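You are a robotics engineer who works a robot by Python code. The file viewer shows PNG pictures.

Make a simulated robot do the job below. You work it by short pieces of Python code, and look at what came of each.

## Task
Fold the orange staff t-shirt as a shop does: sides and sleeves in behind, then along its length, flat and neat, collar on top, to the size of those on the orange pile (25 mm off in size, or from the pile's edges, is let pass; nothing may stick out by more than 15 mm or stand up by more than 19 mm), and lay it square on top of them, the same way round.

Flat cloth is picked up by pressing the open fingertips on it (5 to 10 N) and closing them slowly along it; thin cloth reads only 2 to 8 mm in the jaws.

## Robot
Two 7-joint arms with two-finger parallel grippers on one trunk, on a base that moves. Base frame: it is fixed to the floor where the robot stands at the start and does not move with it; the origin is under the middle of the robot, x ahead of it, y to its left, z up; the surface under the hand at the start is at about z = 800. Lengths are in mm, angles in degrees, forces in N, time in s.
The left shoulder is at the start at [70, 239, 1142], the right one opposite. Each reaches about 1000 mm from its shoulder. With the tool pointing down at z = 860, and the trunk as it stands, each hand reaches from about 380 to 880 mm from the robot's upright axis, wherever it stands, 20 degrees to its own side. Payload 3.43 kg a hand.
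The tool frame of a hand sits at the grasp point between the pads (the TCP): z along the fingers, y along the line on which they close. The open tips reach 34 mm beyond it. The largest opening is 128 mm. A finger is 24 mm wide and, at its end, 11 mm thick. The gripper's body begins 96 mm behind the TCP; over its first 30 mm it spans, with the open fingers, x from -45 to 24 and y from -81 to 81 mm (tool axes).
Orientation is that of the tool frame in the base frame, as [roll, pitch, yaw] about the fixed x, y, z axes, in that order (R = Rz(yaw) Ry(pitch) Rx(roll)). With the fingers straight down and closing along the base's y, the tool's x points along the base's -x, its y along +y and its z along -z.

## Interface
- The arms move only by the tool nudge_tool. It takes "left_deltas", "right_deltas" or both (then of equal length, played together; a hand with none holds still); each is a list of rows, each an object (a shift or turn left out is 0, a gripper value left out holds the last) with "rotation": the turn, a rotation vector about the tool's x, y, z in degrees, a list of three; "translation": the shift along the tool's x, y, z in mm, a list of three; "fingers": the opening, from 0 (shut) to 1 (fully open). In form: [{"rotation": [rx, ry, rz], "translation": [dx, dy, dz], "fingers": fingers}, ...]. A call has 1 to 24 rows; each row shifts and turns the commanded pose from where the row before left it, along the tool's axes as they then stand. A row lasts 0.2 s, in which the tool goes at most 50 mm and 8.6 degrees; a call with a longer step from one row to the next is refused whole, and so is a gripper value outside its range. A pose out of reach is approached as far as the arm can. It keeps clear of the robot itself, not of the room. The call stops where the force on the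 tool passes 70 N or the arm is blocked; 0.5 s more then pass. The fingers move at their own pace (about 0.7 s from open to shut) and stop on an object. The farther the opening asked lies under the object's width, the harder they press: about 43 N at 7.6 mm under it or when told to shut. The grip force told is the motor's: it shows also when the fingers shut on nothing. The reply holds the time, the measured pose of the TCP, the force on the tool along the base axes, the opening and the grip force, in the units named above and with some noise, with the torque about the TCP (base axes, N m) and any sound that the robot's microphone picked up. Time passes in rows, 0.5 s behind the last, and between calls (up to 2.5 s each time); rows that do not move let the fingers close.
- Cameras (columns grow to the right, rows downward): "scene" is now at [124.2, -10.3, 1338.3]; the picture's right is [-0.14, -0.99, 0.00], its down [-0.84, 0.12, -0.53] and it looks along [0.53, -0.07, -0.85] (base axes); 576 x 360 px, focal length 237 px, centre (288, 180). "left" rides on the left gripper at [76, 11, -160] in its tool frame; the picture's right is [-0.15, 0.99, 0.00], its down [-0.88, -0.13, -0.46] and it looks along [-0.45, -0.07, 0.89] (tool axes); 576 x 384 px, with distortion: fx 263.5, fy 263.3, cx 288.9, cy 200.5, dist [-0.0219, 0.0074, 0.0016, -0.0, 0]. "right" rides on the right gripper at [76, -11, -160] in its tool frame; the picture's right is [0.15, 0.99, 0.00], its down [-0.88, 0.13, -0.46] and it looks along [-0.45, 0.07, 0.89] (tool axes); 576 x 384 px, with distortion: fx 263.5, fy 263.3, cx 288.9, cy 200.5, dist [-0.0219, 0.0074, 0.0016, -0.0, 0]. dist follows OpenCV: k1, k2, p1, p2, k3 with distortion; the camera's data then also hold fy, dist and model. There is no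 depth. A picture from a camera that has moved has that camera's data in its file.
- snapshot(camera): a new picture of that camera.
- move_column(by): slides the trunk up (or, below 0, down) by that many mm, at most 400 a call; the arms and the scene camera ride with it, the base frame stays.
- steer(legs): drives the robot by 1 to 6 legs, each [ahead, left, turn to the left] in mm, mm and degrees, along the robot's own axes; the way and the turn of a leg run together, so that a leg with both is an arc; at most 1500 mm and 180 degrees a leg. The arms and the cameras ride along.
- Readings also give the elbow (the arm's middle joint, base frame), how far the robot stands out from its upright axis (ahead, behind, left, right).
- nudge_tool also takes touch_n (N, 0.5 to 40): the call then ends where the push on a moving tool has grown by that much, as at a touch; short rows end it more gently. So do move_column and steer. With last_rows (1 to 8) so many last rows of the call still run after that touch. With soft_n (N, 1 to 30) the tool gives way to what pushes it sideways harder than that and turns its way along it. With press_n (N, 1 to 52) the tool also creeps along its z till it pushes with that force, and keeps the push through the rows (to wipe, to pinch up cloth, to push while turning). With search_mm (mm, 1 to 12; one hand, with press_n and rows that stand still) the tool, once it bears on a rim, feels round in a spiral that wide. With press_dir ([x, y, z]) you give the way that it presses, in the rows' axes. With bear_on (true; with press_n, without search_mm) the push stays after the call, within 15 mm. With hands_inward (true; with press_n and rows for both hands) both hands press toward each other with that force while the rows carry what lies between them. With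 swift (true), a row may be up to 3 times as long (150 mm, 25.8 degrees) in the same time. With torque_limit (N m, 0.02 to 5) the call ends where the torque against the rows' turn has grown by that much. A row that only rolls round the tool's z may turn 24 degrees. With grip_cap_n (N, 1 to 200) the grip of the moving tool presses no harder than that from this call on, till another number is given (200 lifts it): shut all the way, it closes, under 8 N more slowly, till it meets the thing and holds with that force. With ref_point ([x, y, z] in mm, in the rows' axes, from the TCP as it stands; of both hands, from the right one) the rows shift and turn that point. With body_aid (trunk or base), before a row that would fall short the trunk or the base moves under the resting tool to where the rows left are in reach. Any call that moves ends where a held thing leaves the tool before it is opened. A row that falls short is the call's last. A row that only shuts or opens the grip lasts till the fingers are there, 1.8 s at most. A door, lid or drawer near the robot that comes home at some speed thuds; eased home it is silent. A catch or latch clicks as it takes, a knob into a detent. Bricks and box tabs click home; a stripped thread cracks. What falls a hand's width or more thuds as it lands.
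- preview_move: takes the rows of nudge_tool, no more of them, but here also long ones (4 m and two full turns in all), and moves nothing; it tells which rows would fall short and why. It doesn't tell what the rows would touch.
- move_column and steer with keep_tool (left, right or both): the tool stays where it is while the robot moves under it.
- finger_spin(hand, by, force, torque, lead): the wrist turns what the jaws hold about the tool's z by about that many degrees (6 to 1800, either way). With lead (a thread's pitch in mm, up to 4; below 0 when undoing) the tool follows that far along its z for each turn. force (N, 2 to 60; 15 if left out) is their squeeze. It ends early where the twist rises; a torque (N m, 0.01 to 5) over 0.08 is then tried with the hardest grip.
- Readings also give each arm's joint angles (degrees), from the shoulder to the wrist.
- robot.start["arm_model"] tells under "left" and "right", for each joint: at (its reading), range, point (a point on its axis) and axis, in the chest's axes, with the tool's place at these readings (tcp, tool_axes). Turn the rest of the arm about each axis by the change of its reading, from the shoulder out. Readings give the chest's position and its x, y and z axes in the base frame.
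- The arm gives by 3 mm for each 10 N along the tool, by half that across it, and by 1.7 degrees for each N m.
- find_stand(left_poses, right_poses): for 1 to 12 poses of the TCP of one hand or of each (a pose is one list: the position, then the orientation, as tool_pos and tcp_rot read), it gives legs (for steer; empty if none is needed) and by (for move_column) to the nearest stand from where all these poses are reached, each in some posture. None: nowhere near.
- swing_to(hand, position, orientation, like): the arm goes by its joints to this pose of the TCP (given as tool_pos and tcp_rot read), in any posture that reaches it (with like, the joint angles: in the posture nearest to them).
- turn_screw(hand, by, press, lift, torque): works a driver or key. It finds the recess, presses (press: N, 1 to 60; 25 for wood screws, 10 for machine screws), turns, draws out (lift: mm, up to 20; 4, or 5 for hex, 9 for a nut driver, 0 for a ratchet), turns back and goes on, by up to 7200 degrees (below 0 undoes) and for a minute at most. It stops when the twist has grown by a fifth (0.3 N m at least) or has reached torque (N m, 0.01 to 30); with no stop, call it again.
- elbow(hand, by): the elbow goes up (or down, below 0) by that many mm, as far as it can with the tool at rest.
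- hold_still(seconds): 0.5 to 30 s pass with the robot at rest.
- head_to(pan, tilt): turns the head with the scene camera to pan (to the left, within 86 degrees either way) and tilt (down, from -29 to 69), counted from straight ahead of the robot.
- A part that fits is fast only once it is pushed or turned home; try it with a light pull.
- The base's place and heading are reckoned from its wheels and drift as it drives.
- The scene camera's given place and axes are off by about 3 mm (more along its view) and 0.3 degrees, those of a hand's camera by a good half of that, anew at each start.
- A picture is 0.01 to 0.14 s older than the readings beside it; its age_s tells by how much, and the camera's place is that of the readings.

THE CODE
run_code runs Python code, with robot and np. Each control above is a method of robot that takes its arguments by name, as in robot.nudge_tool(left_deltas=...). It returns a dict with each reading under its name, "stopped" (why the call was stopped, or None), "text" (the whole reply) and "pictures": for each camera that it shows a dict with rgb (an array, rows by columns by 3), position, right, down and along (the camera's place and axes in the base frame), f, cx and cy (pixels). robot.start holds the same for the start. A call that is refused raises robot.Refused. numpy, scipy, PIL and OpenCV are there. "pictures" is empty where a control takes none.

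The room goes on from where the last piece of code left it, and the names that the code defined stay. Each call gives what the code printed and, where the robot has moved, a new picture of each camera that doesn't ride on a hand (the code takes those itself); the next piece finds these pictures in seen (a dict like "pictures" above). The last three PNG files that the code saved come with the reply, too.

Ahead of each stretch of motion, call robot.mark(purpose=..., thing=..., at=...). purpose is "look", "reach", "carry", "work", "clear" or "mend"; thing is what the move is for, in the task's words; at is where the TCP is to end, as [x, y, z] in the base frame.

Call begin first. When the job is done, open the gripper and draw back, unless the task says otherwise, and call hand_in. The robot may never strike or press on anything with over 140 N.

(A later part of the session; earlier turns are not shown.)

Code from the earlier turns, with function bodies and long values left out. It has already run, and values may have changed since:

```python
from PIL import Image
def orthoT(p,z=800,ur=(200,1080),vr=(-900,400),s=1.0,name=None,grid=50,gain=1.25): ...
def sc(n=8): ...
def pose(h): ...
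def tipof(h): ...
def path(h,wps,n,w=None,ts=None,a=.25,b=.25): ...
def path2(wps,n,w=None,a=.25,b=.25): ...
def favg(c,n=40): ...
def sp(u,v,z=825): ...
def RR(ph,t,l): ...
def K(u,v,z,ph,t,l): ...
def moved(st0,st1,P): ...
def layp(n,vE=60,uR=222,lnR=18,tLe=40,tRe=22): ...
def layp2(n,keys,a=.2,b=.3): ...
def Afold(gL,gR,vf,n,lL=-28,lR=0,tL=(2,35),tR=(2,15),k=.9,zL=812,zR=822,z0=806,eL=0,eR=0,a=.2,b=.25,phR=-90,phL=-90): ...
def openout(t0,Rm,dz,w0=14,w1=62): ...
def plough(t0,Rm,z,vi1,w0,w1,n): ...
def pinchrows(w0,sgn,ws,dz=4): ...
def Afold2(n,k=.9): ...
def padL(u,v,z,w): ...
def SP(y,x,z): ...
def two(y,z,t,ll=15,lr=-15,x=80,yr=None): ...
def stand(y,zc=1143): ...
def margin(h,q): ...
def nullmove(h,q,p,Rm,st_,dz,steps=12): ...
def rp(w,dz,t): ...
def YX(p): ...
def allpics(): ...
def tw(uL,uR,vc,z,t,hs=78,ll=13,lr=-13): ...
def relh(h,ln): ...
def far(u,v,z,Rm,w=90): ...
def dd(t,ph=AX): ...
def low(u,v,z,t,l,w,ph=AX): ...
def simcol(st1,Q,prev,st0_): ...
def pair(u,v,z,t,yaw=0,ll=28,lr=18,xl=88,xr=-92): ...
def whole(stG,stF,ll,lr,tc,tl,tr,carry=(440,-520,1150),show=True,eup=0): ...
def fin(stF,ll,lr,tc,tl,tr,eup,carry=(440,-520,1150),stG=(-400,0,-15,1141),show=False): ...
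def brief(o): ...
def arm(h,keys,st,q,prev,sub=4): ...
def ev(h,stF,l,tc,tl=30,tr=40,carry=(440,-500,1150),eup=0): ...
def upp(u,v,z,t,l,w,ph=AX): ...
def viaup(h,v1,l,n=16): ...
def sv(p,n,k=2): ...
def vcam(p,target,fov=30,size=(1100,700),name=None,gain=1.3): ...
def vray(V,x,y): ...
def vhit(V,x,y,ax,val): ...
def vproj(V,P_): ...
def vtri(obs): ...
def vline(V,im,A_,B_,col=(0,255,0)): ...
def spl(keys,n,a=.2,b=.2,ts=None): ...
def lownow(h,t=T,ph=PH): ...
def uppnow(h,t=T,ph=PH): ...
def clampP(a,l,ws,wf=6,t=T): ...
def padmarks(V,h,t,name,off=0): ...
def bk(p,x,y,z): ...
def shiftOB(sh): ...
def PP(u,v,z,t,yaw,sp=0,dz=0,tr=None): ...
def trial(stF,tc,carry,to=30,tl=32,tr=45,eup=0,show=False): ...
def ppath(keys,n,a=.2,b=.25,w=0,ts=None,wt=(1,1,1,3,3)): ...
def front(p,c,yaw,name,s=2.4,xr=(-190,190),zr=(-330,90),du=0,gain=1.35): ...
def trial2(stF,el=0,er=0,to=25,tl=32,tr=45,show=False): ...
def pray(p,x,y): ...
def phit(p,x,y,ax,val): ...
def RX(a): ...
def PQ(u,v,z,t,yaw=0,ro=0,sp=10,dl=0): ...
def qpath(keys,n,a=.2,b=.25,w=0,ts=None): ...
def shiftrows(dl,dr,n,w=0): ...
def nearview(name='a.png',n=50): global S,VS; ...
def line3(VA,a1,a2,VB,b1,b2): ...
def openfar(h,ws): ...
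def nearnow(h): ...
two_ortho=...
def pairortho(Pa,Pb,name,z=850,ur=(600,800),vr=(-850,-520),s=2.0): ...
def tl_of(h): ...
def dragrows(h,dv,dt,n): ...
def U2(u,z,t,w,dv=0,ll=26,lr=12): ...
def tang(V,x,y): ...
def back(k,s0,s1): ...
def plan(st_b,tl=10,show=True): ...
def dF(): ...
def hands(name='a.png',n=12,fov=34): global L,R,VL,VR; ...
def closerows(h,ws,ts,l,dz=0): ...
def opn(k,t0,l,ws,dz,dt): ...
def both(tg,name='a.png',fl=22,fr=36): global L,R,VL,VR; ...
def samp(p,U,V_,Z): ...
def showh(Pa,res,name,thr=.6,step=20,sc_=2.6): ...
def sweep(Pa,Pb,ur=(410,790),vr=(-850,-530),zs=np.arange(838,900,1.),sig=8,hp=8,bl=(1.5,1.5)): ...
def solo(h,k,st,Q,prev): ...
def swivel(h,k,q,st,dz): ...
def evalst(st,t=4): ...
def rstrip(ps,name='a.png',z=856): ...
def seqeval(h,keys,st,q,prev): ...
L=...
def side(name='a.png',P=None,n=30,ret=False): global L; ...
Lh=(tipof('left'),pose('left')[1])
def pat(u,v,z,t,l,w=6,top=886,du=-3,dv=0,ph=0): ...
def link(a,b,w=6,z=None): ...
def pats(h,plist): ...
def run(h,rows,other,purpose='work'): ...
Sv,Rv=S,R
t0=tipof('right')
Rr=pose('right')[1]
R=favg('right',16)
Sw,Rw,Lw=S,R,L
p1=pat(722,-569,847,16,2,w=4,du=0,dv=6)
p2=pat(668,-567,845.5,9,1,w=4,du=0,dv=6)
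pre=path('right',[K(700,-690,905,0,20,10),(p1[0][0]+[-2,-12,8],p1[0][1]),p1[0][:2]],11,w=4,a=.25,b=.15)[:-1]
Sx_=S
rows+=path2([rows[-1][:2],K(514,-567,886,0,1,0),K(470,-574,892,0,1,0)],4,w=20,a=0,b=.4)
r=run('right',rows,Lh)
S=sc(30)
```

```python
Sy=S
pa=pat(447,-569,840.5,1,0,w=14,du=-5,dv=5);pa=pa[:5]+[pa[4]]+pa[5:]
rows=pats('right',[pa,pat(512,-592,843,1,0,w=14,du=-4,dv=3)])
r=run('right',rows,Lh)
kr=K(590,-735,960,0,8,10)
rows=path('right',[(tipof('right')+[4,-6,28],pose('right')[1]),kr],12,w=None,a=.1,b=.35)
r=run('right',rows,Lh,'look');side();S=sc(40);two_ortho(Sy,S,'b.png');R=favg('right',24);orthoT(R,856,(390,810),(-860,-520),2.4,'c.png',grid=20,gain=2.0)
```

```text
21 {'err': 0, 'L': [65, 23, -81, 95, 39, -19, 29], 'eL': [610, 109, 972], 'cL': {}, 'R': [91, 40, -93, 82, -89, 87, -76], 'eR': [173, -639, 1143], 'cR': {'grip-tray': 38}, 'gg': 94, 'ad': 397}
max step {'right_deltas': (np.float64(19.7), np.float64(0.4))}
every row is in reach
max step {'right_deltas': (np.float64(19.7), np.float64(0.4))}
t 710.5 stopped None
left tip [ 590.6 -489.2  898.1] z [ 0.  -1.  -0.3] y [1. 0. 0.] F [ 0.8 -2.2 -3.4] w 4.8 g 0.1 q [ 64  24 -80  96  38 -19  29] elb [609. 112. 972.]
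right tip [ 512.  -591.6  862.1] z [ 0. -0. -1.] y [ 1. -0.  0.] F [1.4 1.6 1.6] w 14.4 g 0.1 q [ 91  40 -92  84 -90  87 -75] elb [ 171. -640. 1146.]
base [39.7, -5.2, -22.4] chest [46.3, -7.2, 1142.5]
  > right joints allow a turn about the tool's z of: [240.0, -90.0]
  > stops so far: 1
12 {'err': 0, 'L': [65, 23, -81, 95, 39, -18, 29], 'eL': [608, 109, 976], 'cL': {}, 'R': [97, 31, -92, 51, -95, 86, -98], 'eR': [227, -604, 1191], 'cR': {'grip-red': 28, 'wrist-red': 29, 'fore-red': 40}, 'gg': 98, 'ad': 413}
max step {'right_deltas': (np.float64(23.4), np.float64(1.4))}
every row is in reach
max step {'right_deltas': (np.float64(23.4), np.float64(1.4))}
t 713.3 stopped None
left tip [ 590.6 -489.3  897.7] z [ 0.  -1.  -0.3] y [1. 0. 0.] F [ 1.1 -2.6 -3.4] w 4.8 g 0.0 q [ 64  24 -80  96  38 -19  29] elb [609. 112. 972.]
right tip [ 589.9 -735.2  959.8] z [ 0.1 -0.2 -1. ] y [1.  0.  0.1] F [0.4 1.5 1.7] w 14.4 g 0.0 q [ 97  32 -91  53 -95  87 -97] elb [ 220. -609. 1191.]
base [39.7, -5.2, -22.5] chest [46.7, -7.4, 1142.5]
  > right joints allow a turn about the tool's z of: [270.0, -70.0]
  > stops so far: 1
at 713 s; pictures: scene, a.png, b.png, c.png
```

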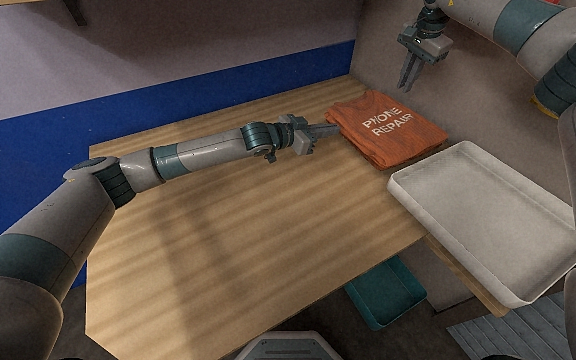

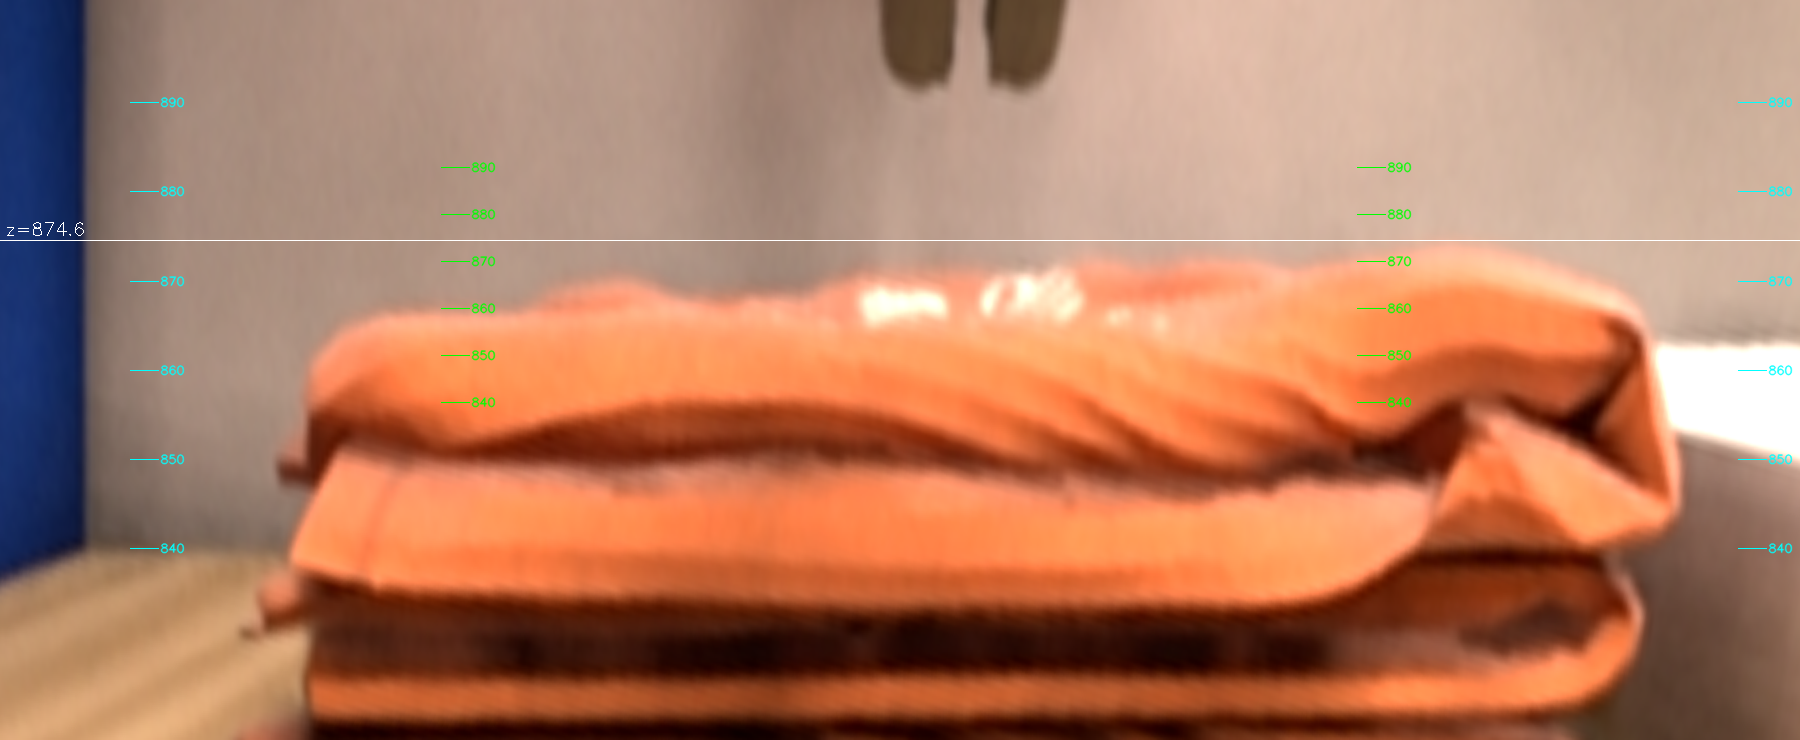

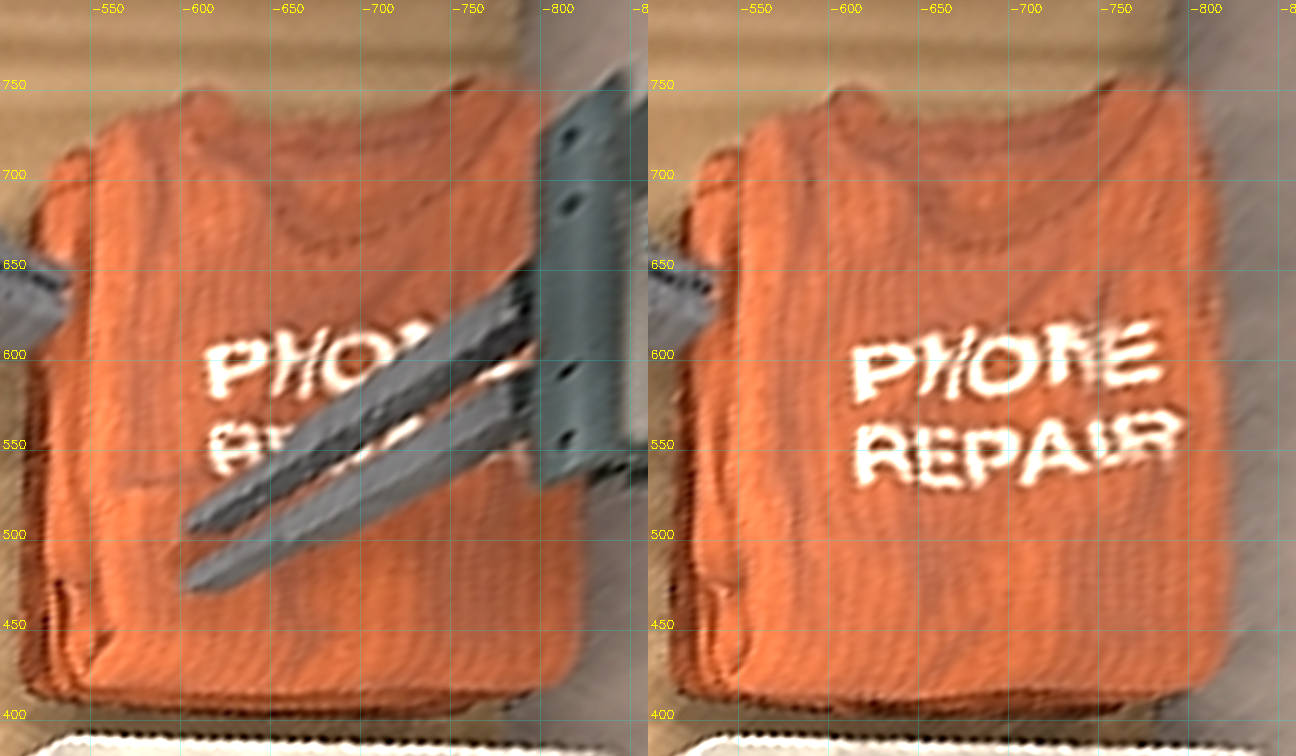

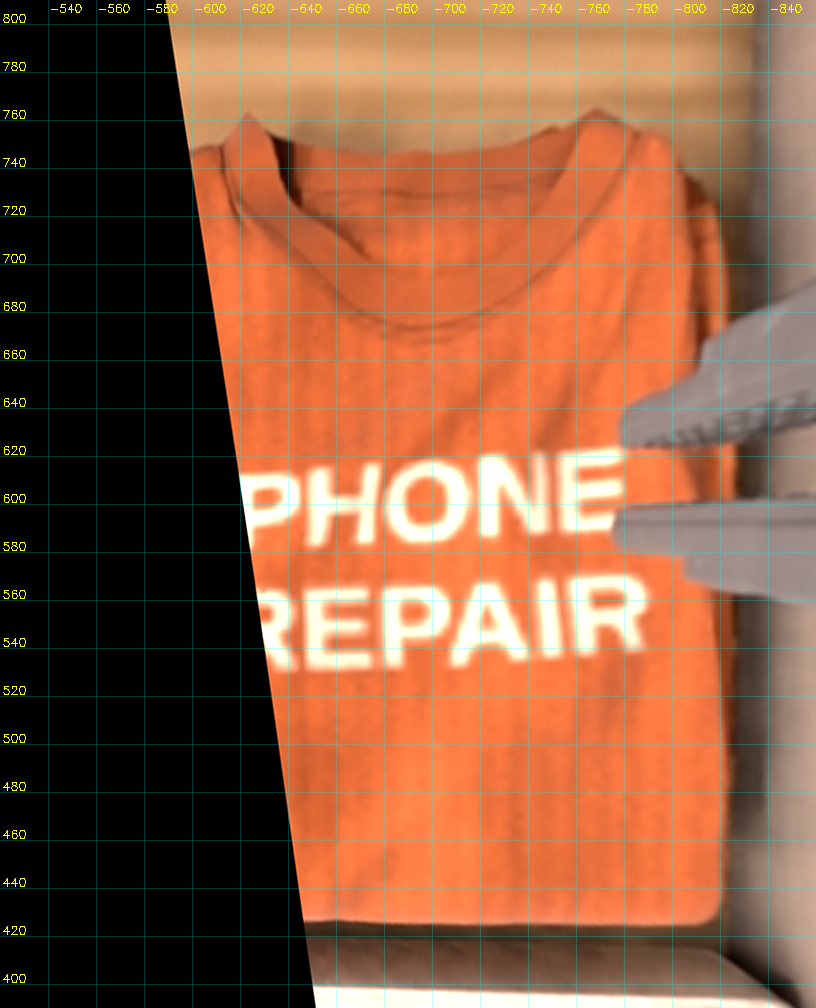

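```python
Sz,Rz_,Lz=S,R,L
p1=pat(703,-807,851.5,30,18,w=4,du=0,dv=-6,top=890);p2=pat(652,-810,849,22,19,w=4,du=0,dv=-6)
pre=path('right',[K(675,-785,915,0,24,16),p1[0][:2]],9,w=4,a=.25,b=.1)[:-1]
r=run('right',pre+p1+[(p1[-1][0]+[-8,1,14],RR(0,28,18),4)],Lh)
if r:
    rows=path('right',[p2[0][:2]],3,w=4,a=0,b=0)[:-1]+p2
    rows+=path2([rows[-1][:2],K(640,-802,890,0,20,19),K(590,-745,925,0,10,14)],7,w=6,a=0,b=.4)
    r=run('right',rows,Lh)
side();S=sc(30);two_ortho(Sz,S,'b.png');R=favg('right',20);rstrip([Rz_,R],'c.png')
```

```text
17 {'err': 0, 'L': [65, 23, -81, 95, 39, -18, 29], 'eL': [608, 109, 976], 'cL': {}, 'R': [87, 23, -88, 31, -101, 56, -104], 'eR': [273, -570, 1124], 'cR': {'grip-red': 14, 'wrist-red': 14, 'fore-red': 16}, 'gg': 169, 'ad': 459}
max step {'right_deltas': (np.float64(18.4), np.float64(3.0))}
every row is in reach
max step {'right_deltas': (np.float64(18.4), np.float64(3.0))}
t 717.4 stopped None
left tip [ 590.8 -489.3  897.5] z [ 0.  -1.  -0.3] y [1. 0. 0.] F [ 0.8 -2.8 -3.3] w 4.8 g 0.1 q [ 64  24 -80  96  38 -19  29] elb [609. 112. 972.]
right tip [ 695.5 -808.   885. ] z [ 0.5 -0.3 -0.8] y [0.9 0.  0.5] F [-0.2  2.5  1.2] w 4.1 g 0.0 q [  87   26  -88   36 -102   56 -100] elb [ 261. -583. 1126.]
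base [39.7, -5.2, -22.5] chest [47.0, -7.5, 1142.5]
  > right joints allow a turn about the tool's z of: [270.0, -70.0]
  > stops so far: 1
17 {'err': 0, 'L': [65, 23, -81, 95, 39, -18, 29], 'eL': [608, 109, 976], 'cL': {}, 'R': [94, 33, -93, 57, -100, 81, -93], 'eR': [213, -615, 1171], 'cR': {'wrist-red': 18, 'fore-red': 17, 'grip-red': 24}, 'gg': 173, 'ad': 479}
max step {'right_deltas': (np.float64(18.7), np.float64(2.4))}
every row is in reach
max step {'right_deltas': (np.float64(18.7), np.float64(2.4))}
t 721.6 stopped None
left tip [ 590.7 -489.3  897.8] z [ 0.  -1.  -0.3] y [1. 0. 0.] F [ 0.9 -3.2 -3.1] w 4.8 g 0.0 q [ 64  24 -80  96  38 -19  29] elb [609. 112. 972.]
right tip [ 589.6 -744.2  926. ] z [ 0.2 -0.2 -1. ] y [ 1.  -0.   0.2] F [0.4 1.1 1.6] w 5.9 g 0.0 q [ 96  34 -95  59 -99  80 -92] elb [ 206. -619. 1178.]
base [39.7, -5.2, -22.5] chest [46.6, -7.4, 1141.8]
  > right joints allow a turn about the tool's z of: [270.0, -80.0]
  > stops so far: 1
at 722 s; pictures: scene, a.png, b.png, c.png
```

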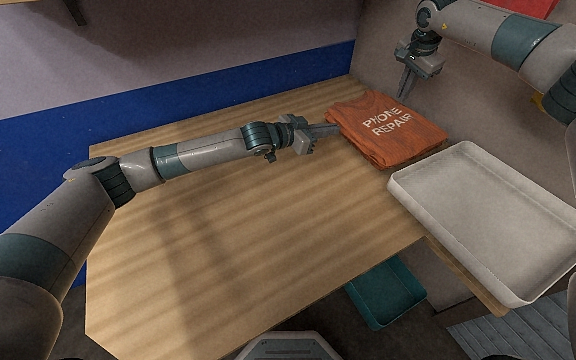

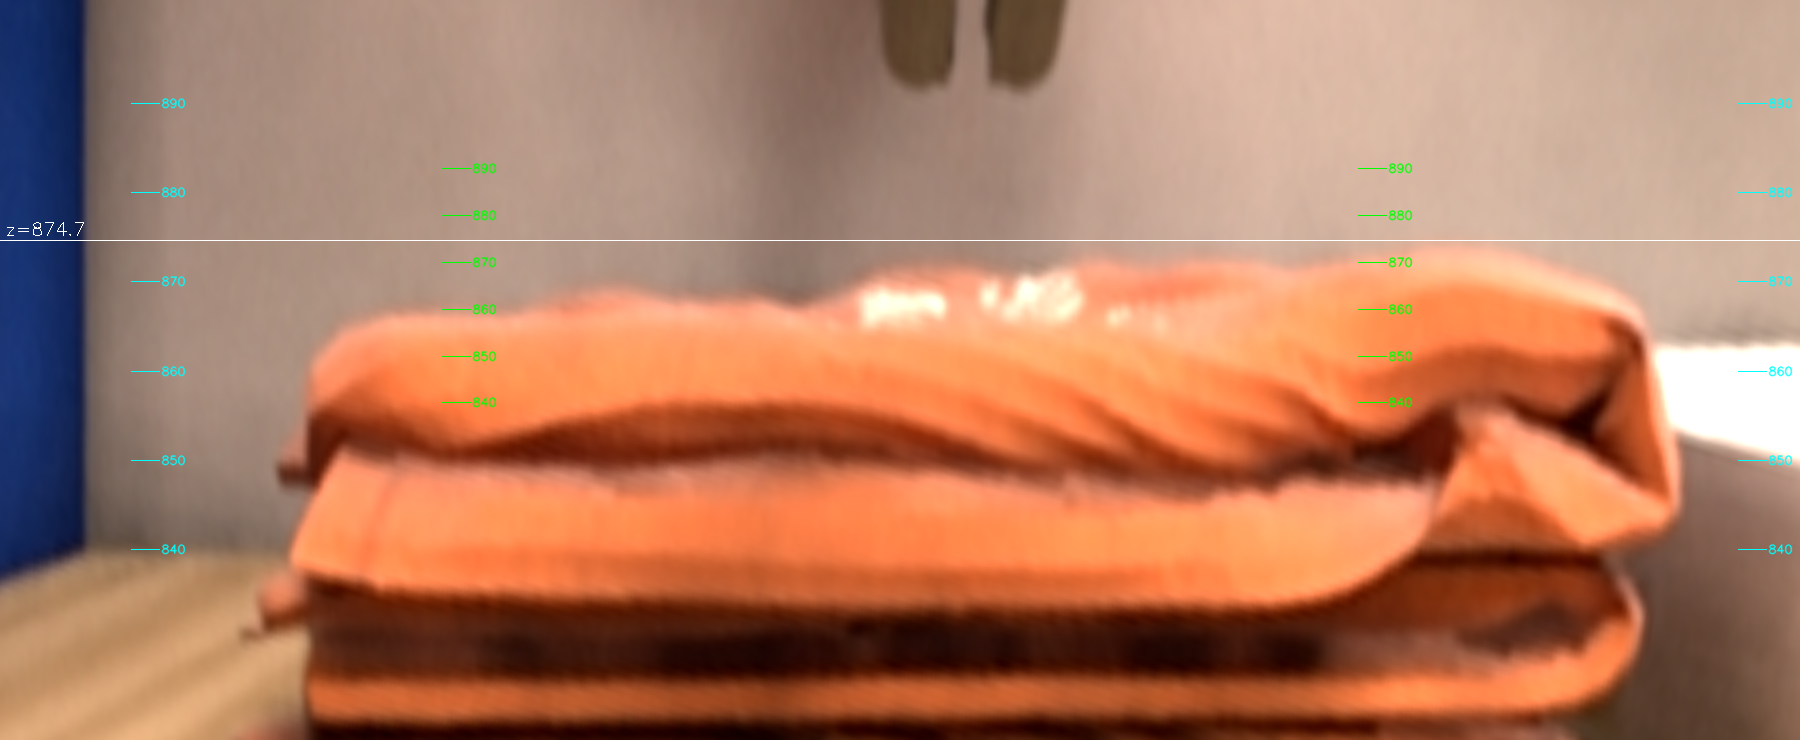

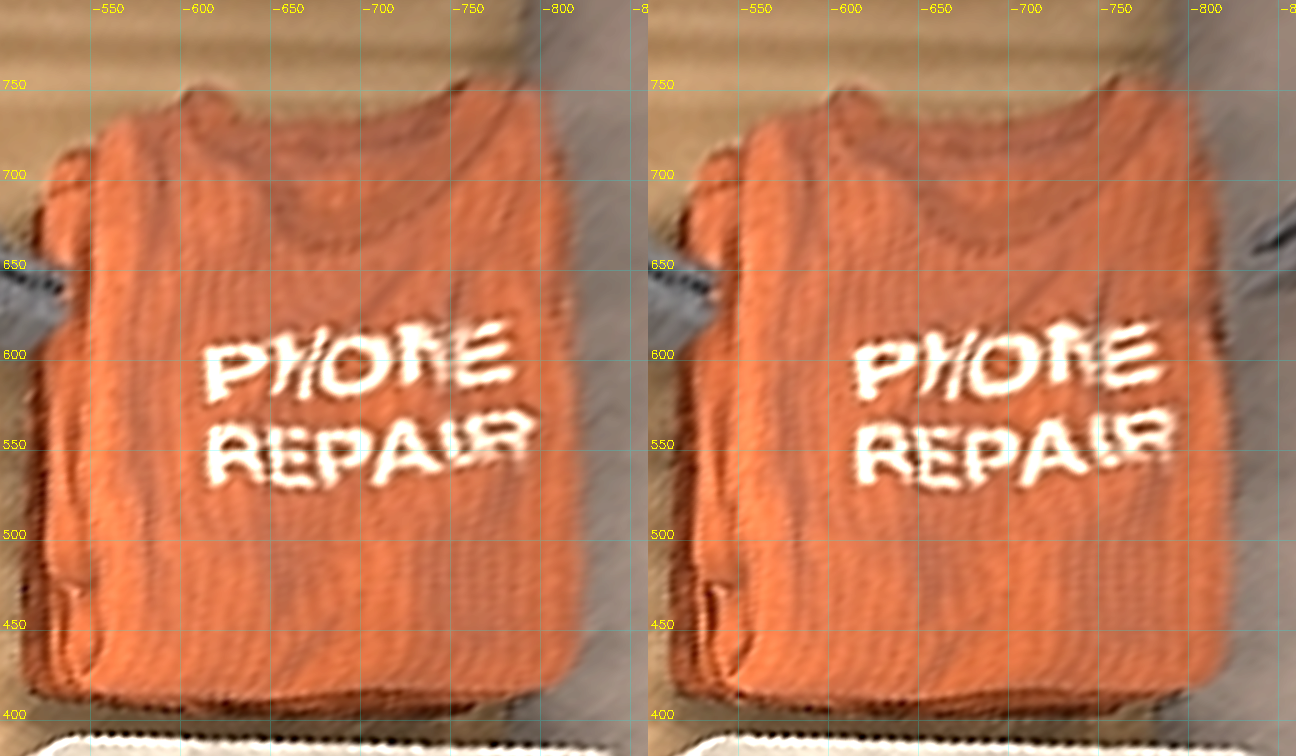

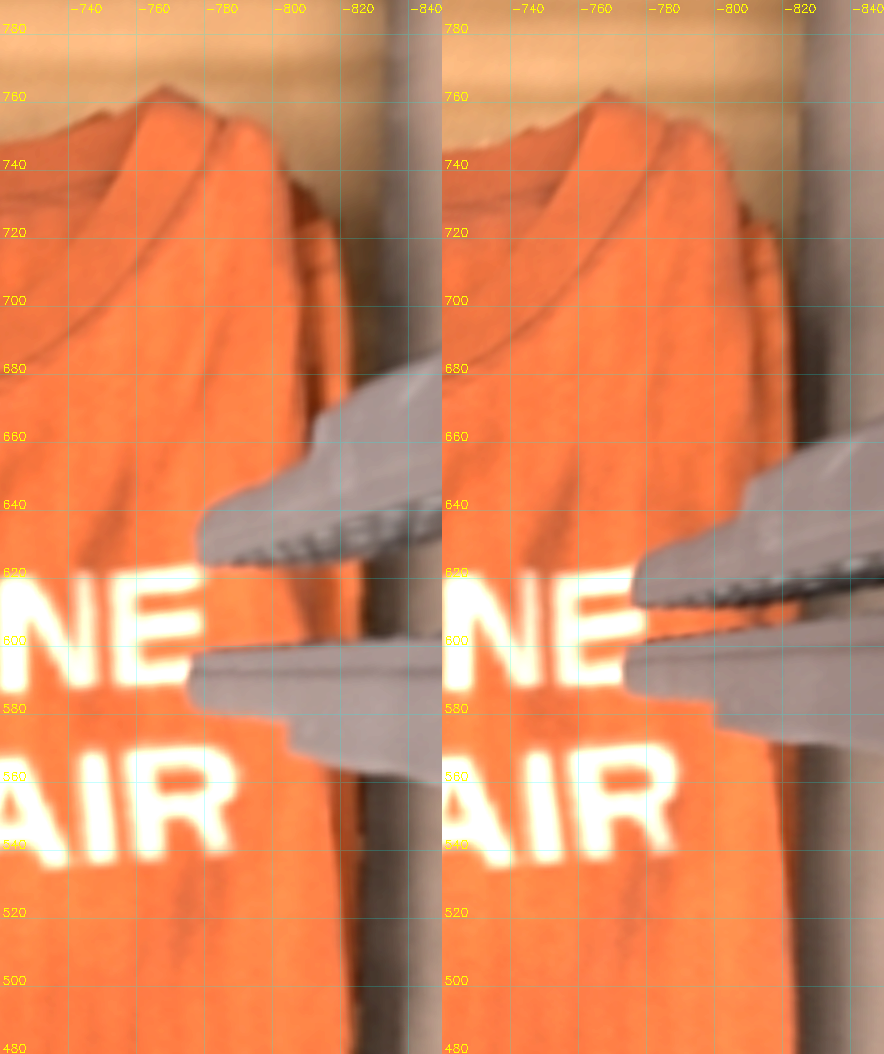

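```python
S_a=S
pa=pat(467,-561,839.5,1,0,w=6,du=-2,dv=2);pa=pa[:5]+[pa[4]]*2+pa[5:]
pre=path('right',[K(490,-600,905,0,3,3),pa[0][:2]],11,w=6,a=.25,b=.1)[:-1]
r=run('right',pre+pa[:7],Lh);print(dF());_,im1=side(None,ret=True,n=10)
rows=path('right',[(tipof('right')+[0,0,30],pose('right')[1]),K(500,-620,915,0,3,3)],9,w=None,a=.2,b=.35)
r=run('right',rows,Lh,'clear');_,im2=side(None,ret=True);Image.fromarray(np.vstack([im1[60:],im2[60:]])).save('a.png')
```

```text
17 {'err': 0, 'L': [65, 23, -81, 95, 39, -18, 29], 'eL': [608, 109, 975], 'cL': {}, 'R': [90, 44, -95, 95, -91, 84, -68], 'eR': [138, -653, 1139], 'cR': {'grip-red': 42, 'wrist-red': 44}, 'gg': 80, 'ad': 383}
max step {'right_deltas': (np.float64(22.9), np.float64(1.8))}
every row is in reach
max step {'right_deltas': (np.float64(22.9), np.float64(1.8))}
t 725.0 stopped None
left tip [ 590.1 -488.6  897.9] z [ 0.  -1.  -0.3] y [1. 0. 0.] F [ 0.8 -2.9 -2.9] w 4.8 g 0.1 q [ 64  23 -80  96  38 -19  29] elb [609. 112. 972.]
right tip [ 467.9 -561.7  847. ] z [ 0. -0. -1.] y [1. 0. 0.] F [ 0.6  0.1 18.3] w 5.9 g 0.1 q [ 90  45 -94  97 -91  85 -67] elb [ 135. -655. 1143.]
base [39.7, -5.2, -22.5] chest [44.9, -6.1, 1143.0]
  > right joints allow a turn about the tool's z of: [240.0, -100.0]
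  > stops so far: 1
{'left': [0.8, -0.9, -1.5], 'right': [0.5, -1.6, 15.0]}
9 {'err': 0, 'L': [65, 23, -81, 95, 39, -18, 29], 'eL': [608, 109, 976], 'cL': {}, 'R': [95, 42, -93, 84, -90, 89, -77], 'eR': [150, -647, 1175], 'cR': {}, 'gg': 92, 'ad': 388}
max step {'right_deltas': (np.float64(17.5), np.float64(0.6))}
every row is in reach
max step {'right_deltas': (np.float64(17.5), np.float64(0.6))}
t 727.3 stopped None
left tip [ 590.5 -489.4  897.7] z [ 0.  -1.  -0.3] y [1. 0. 0.] F [ 1.4 -2.9 -3.4] w 4.8 g 0.1 q [ 64  23 -80  96  38 -19  29] elb [609. 112. 972.]
right tip [ 499.3 -619.7  906.9] z [ 0. -0. -1.] y [1. 0. 0.] F [1.3 1.3 2.1] w 5.9 g 0.0 q [ 95  43 -92  85 -90  90 -77] elb [ 148. -650. 1169.]
base [39.7, -5.2, -22.5] chest [46.3, -7.4, 1142.7]
  > right joints allow a turn about the tool's z of: [250.0, -90.0]
  > stops so far: 1
at 727 s; pictures: scene, a.png
```

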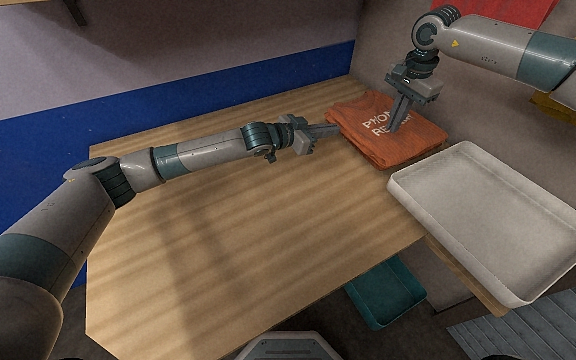

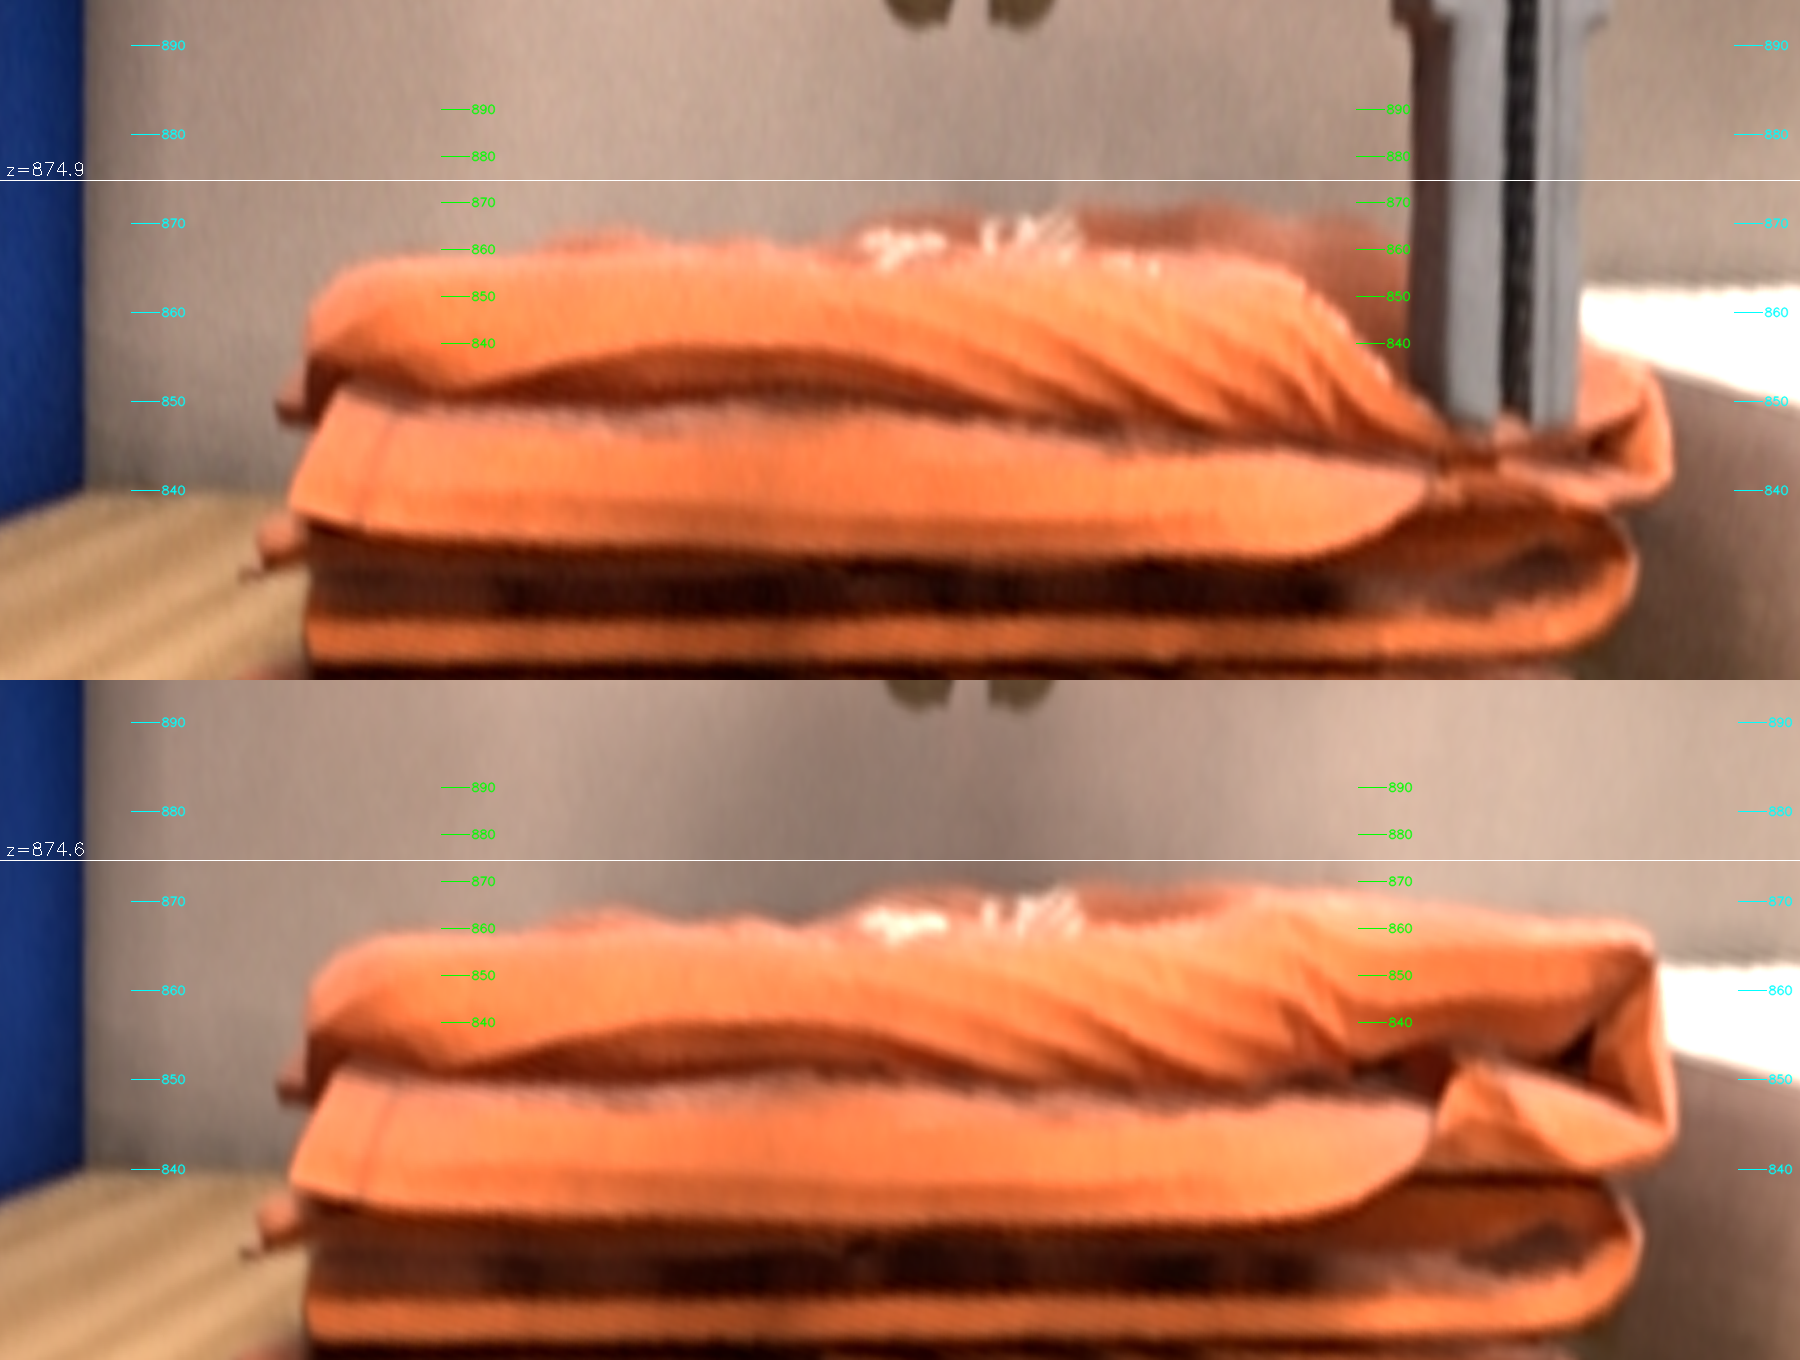

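```python
R_hi=R;S=sc(60);R=favg('right',30)
a=showh(R_hi,sweep(R_hi,Rz_,bl=(1.2,1.2),sig=9),None,thr=.55);b=showh(R,sweep(R,R_hi,bl=(1.5,1.2),sig=9),None,thr=.55)
Image.fromarray(np.hstack([a,b])).save('a.png')
a=showh(R_hi,sweep(R_hi,S_a,bl=(2.3,1)),None,thr=.55);Image.fromarray(a).save('b.png')
orthoT(R,856,(390,760),(-800,-500),2.6,'c.png',grid=20,gain=2.0)
```

```text
at 727 s; pictures: a.png, b.png, c.png
```

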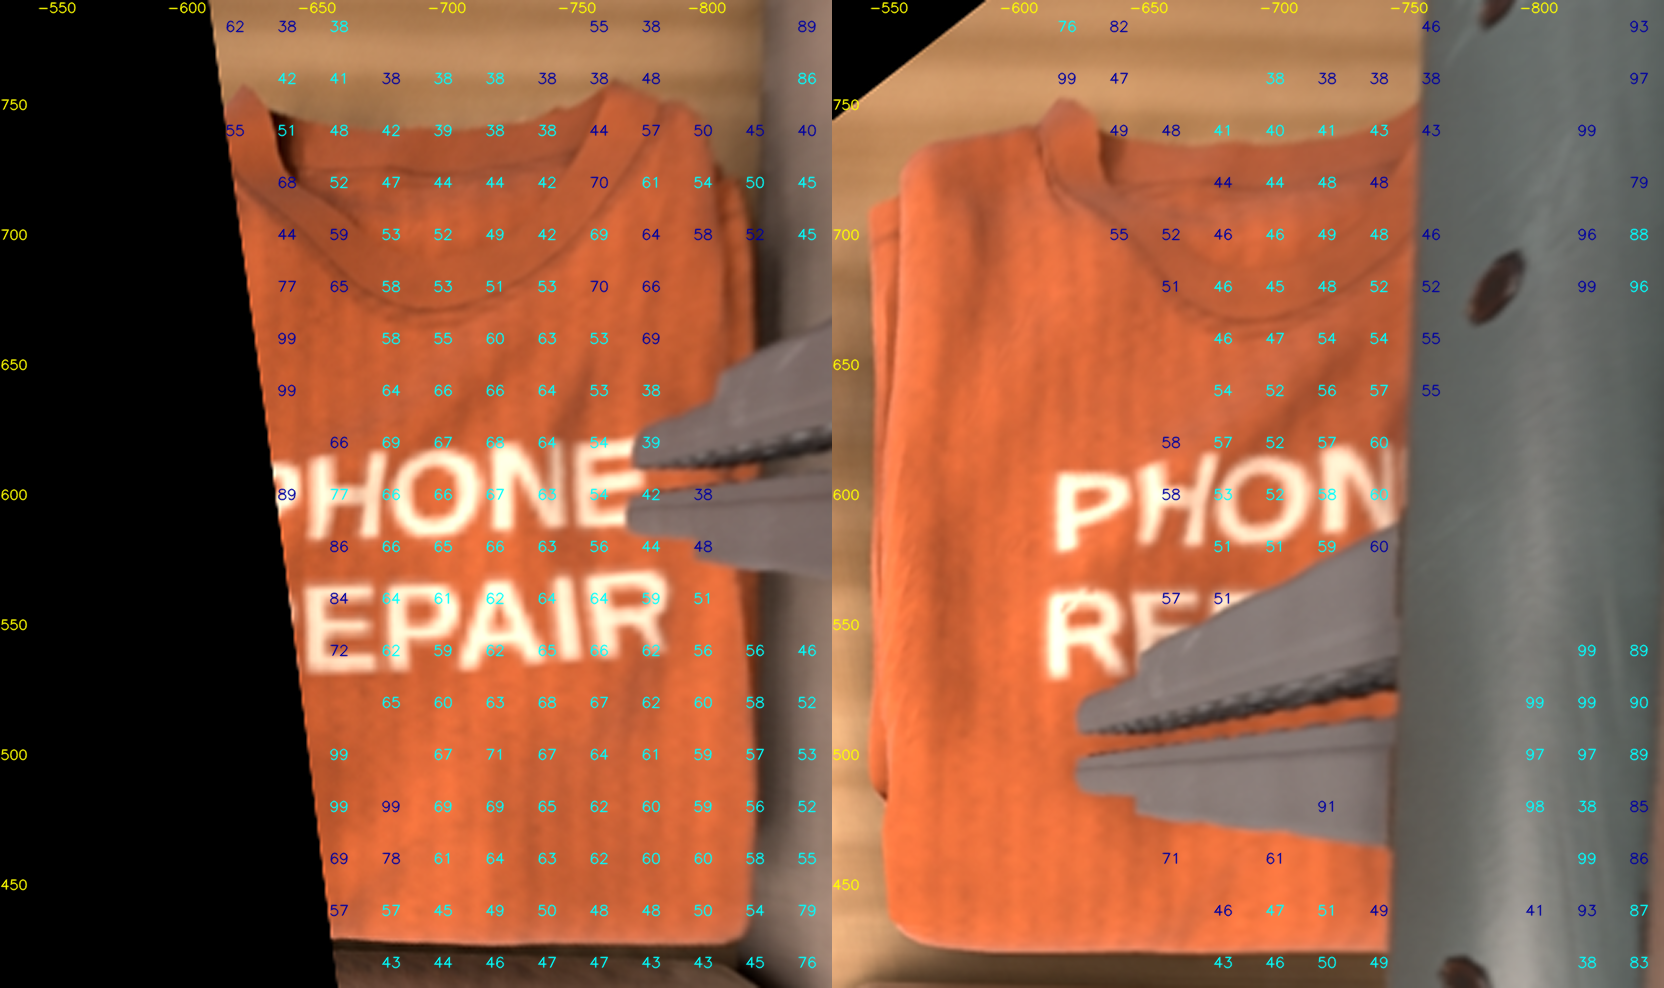

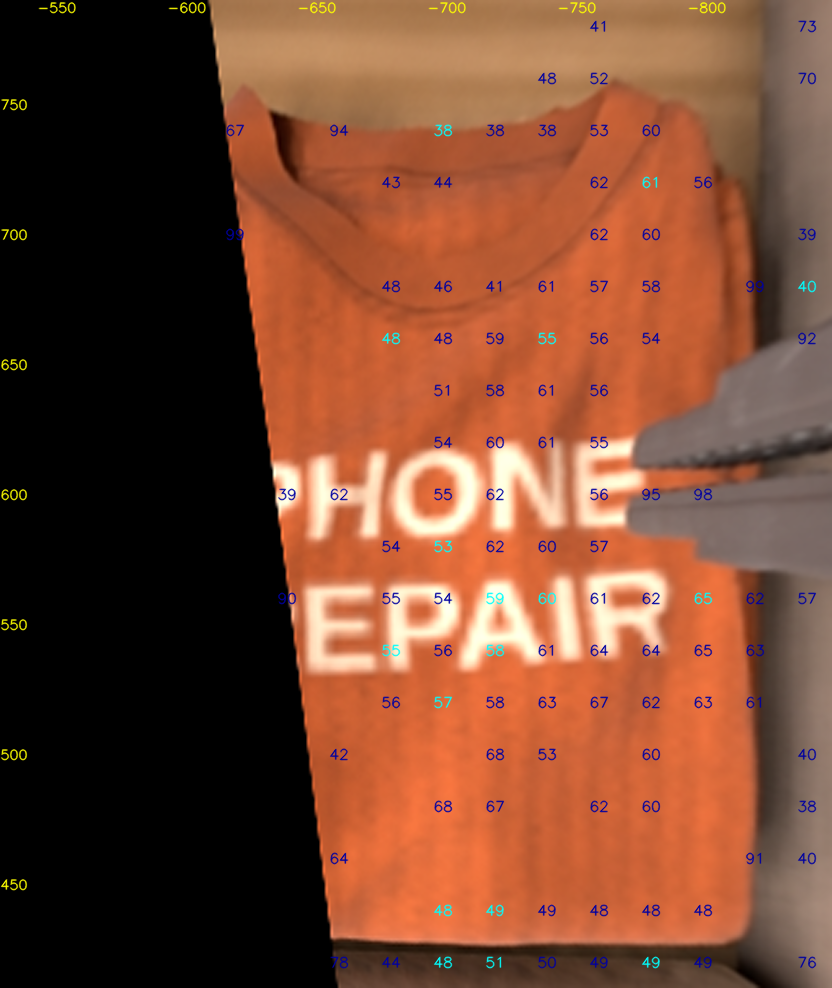

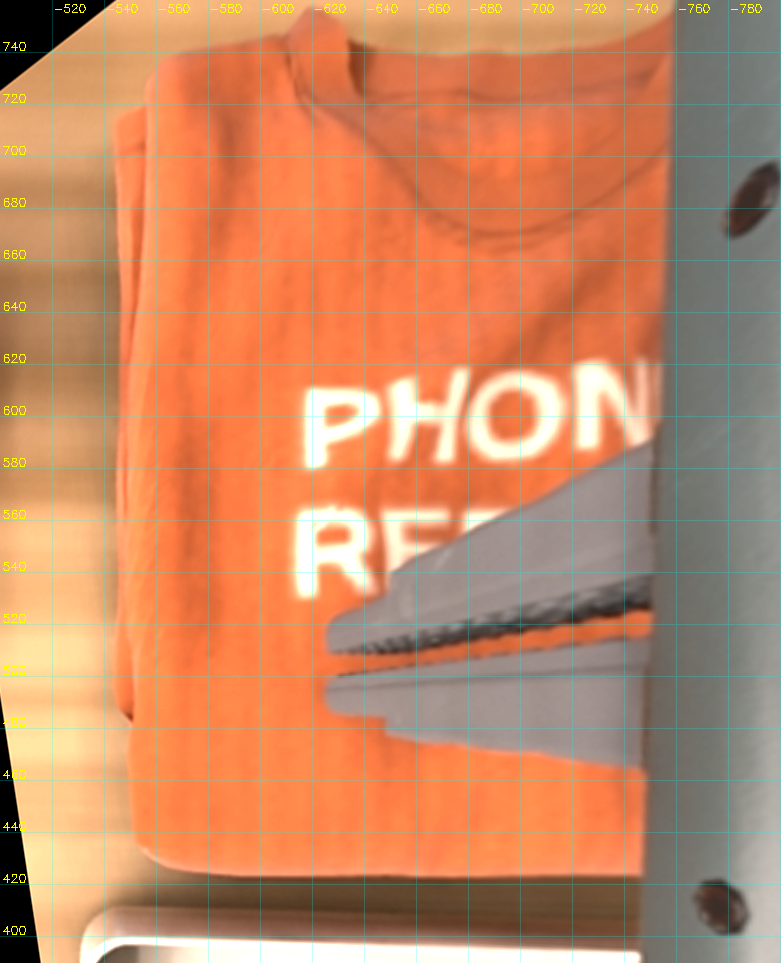

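```python
S_b=S
pa=pat(502,-561,839,1,0,w=6,du=0,dv=1);pa=pa[:5]+[pa[4]]+pa[5:]
pre=path('right',[pa[0][:2]],5,w=6,a=.3,b=.1)[:-1]
r=run('right',pre+pa+[(pa[-1][0]+[0,-4,16],pa[-1][1],6)],Lh)
_,im1=side(None,ret=True,n=16)
pb=pat(478,-715,840,2,7,w=14,du=-4,dv=0)
pre=path('right',[K(497,-600,890,0,1,2),pb[0][:2]],7,w=14,a=.1,b=.15)[:-1]
rows=pre+pb+path2([pb[-1][:2],K(480,-712,890,0,2,7),K(520,-700,950,0,4,8)],7,w=14,a=0,b=.4)
r=run('right',rows,Lh);_,im2=side(None,ret=True);Image.fromarray(np.vstack([im1[60:],im2[60:]])).save('a.png')
S=sc(40);two_ortho(S_a,S,'b.png');R=favg('right',24);orthoT(R,856,(390,810),(-860,-520),2.4,'c.png',grid=20,gain=2.0)
```

```text
14 {'err': 0, 'L': [65, 23, -81, 95, 39, -18, 29], 'eL': [608, 109, 976], 'cL': {}, 'R': [91, 40, -92, 88, -89, 88, -71], 'eR': [168, -641, 1152], 'cR': {}, 'gg': 74, 'ad': 373}
max step {'right_deltas': (np.float64(19.7), np.float64(0.6))}
every row is in reach
max step {'right_deltas': (np.float64(19.7), np.float64(0.6))}
t 730.8 stopped None
left tip [ 590.9 -489.2  897.7] z [ 0.  -1.  -0.3] y [1. 0. 0.] F [ 0.9 -3.3 -3.2] w 4.8 g 0.0 q [ 64  24 -80  96  38 -19  29] elb [609. 112. 972.]
right tip [ 502.8 -564.9  874.2] z [ 0. -0. -1.] y [1. 0. 0.] F [0.8 1.6 2. ] w 5.9 g 0.1 q [ 92  41 -93  89 -89  88 -70] elb [ 165. -643. 1155.]
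base [39.7, -5.2, -22.4] chest [46.5, -7.3, 1142.7]
  > right joints allow a turn about the tool's z of: [240.0, -100.0]
  > stops so far: 1
21 {'err': 0, 'L': [65, 23, -81, 95, 39, -18, 29], 'eL': [608, 109, 976], 'cL': {}, 'R': [98, 40, -93, 71, -93, 90, -88], 'eR': [165, -640, 1190], 'cR': {}, 'gg': 96, 'ad': 407}
max step {'right_deltas': (np.float64(24.1), np.float64(1.1))}
every row is in reach
max step {'right_deltas': (np.float64(24.1), np.float64(1.1))}
t 735.4 stopped None
left tip [ 590.5 -489.4  897.8] z [ 0.  -1.  -0.3] y [1. 0. 0.] F [ 0.2 -3.  -3.4] w 4.8 g 0.1 q [ 64  24 -80  96  38 -19  29] elb [609. 112. 971.]
right tip [ 518.8 -700.8  950.7] z [ 0.1 -0.1 -1. ] y [1.  0.  0.1] F [0.5 1.4 1.9] w 13.7 g 0.1 q [ 99  41 -93  72 -93  91 -88] elb [ 160. -642. 1192.]
base [39.7, -5.2, -22.5] chest [46.3, -7.4, 1140.8]
  > right joints allow a turn about the tool's z of: [260.0, -80.0]
  > stops so far: 1
at 735 s; pictures: scene, a.png, b.png, c.png
```

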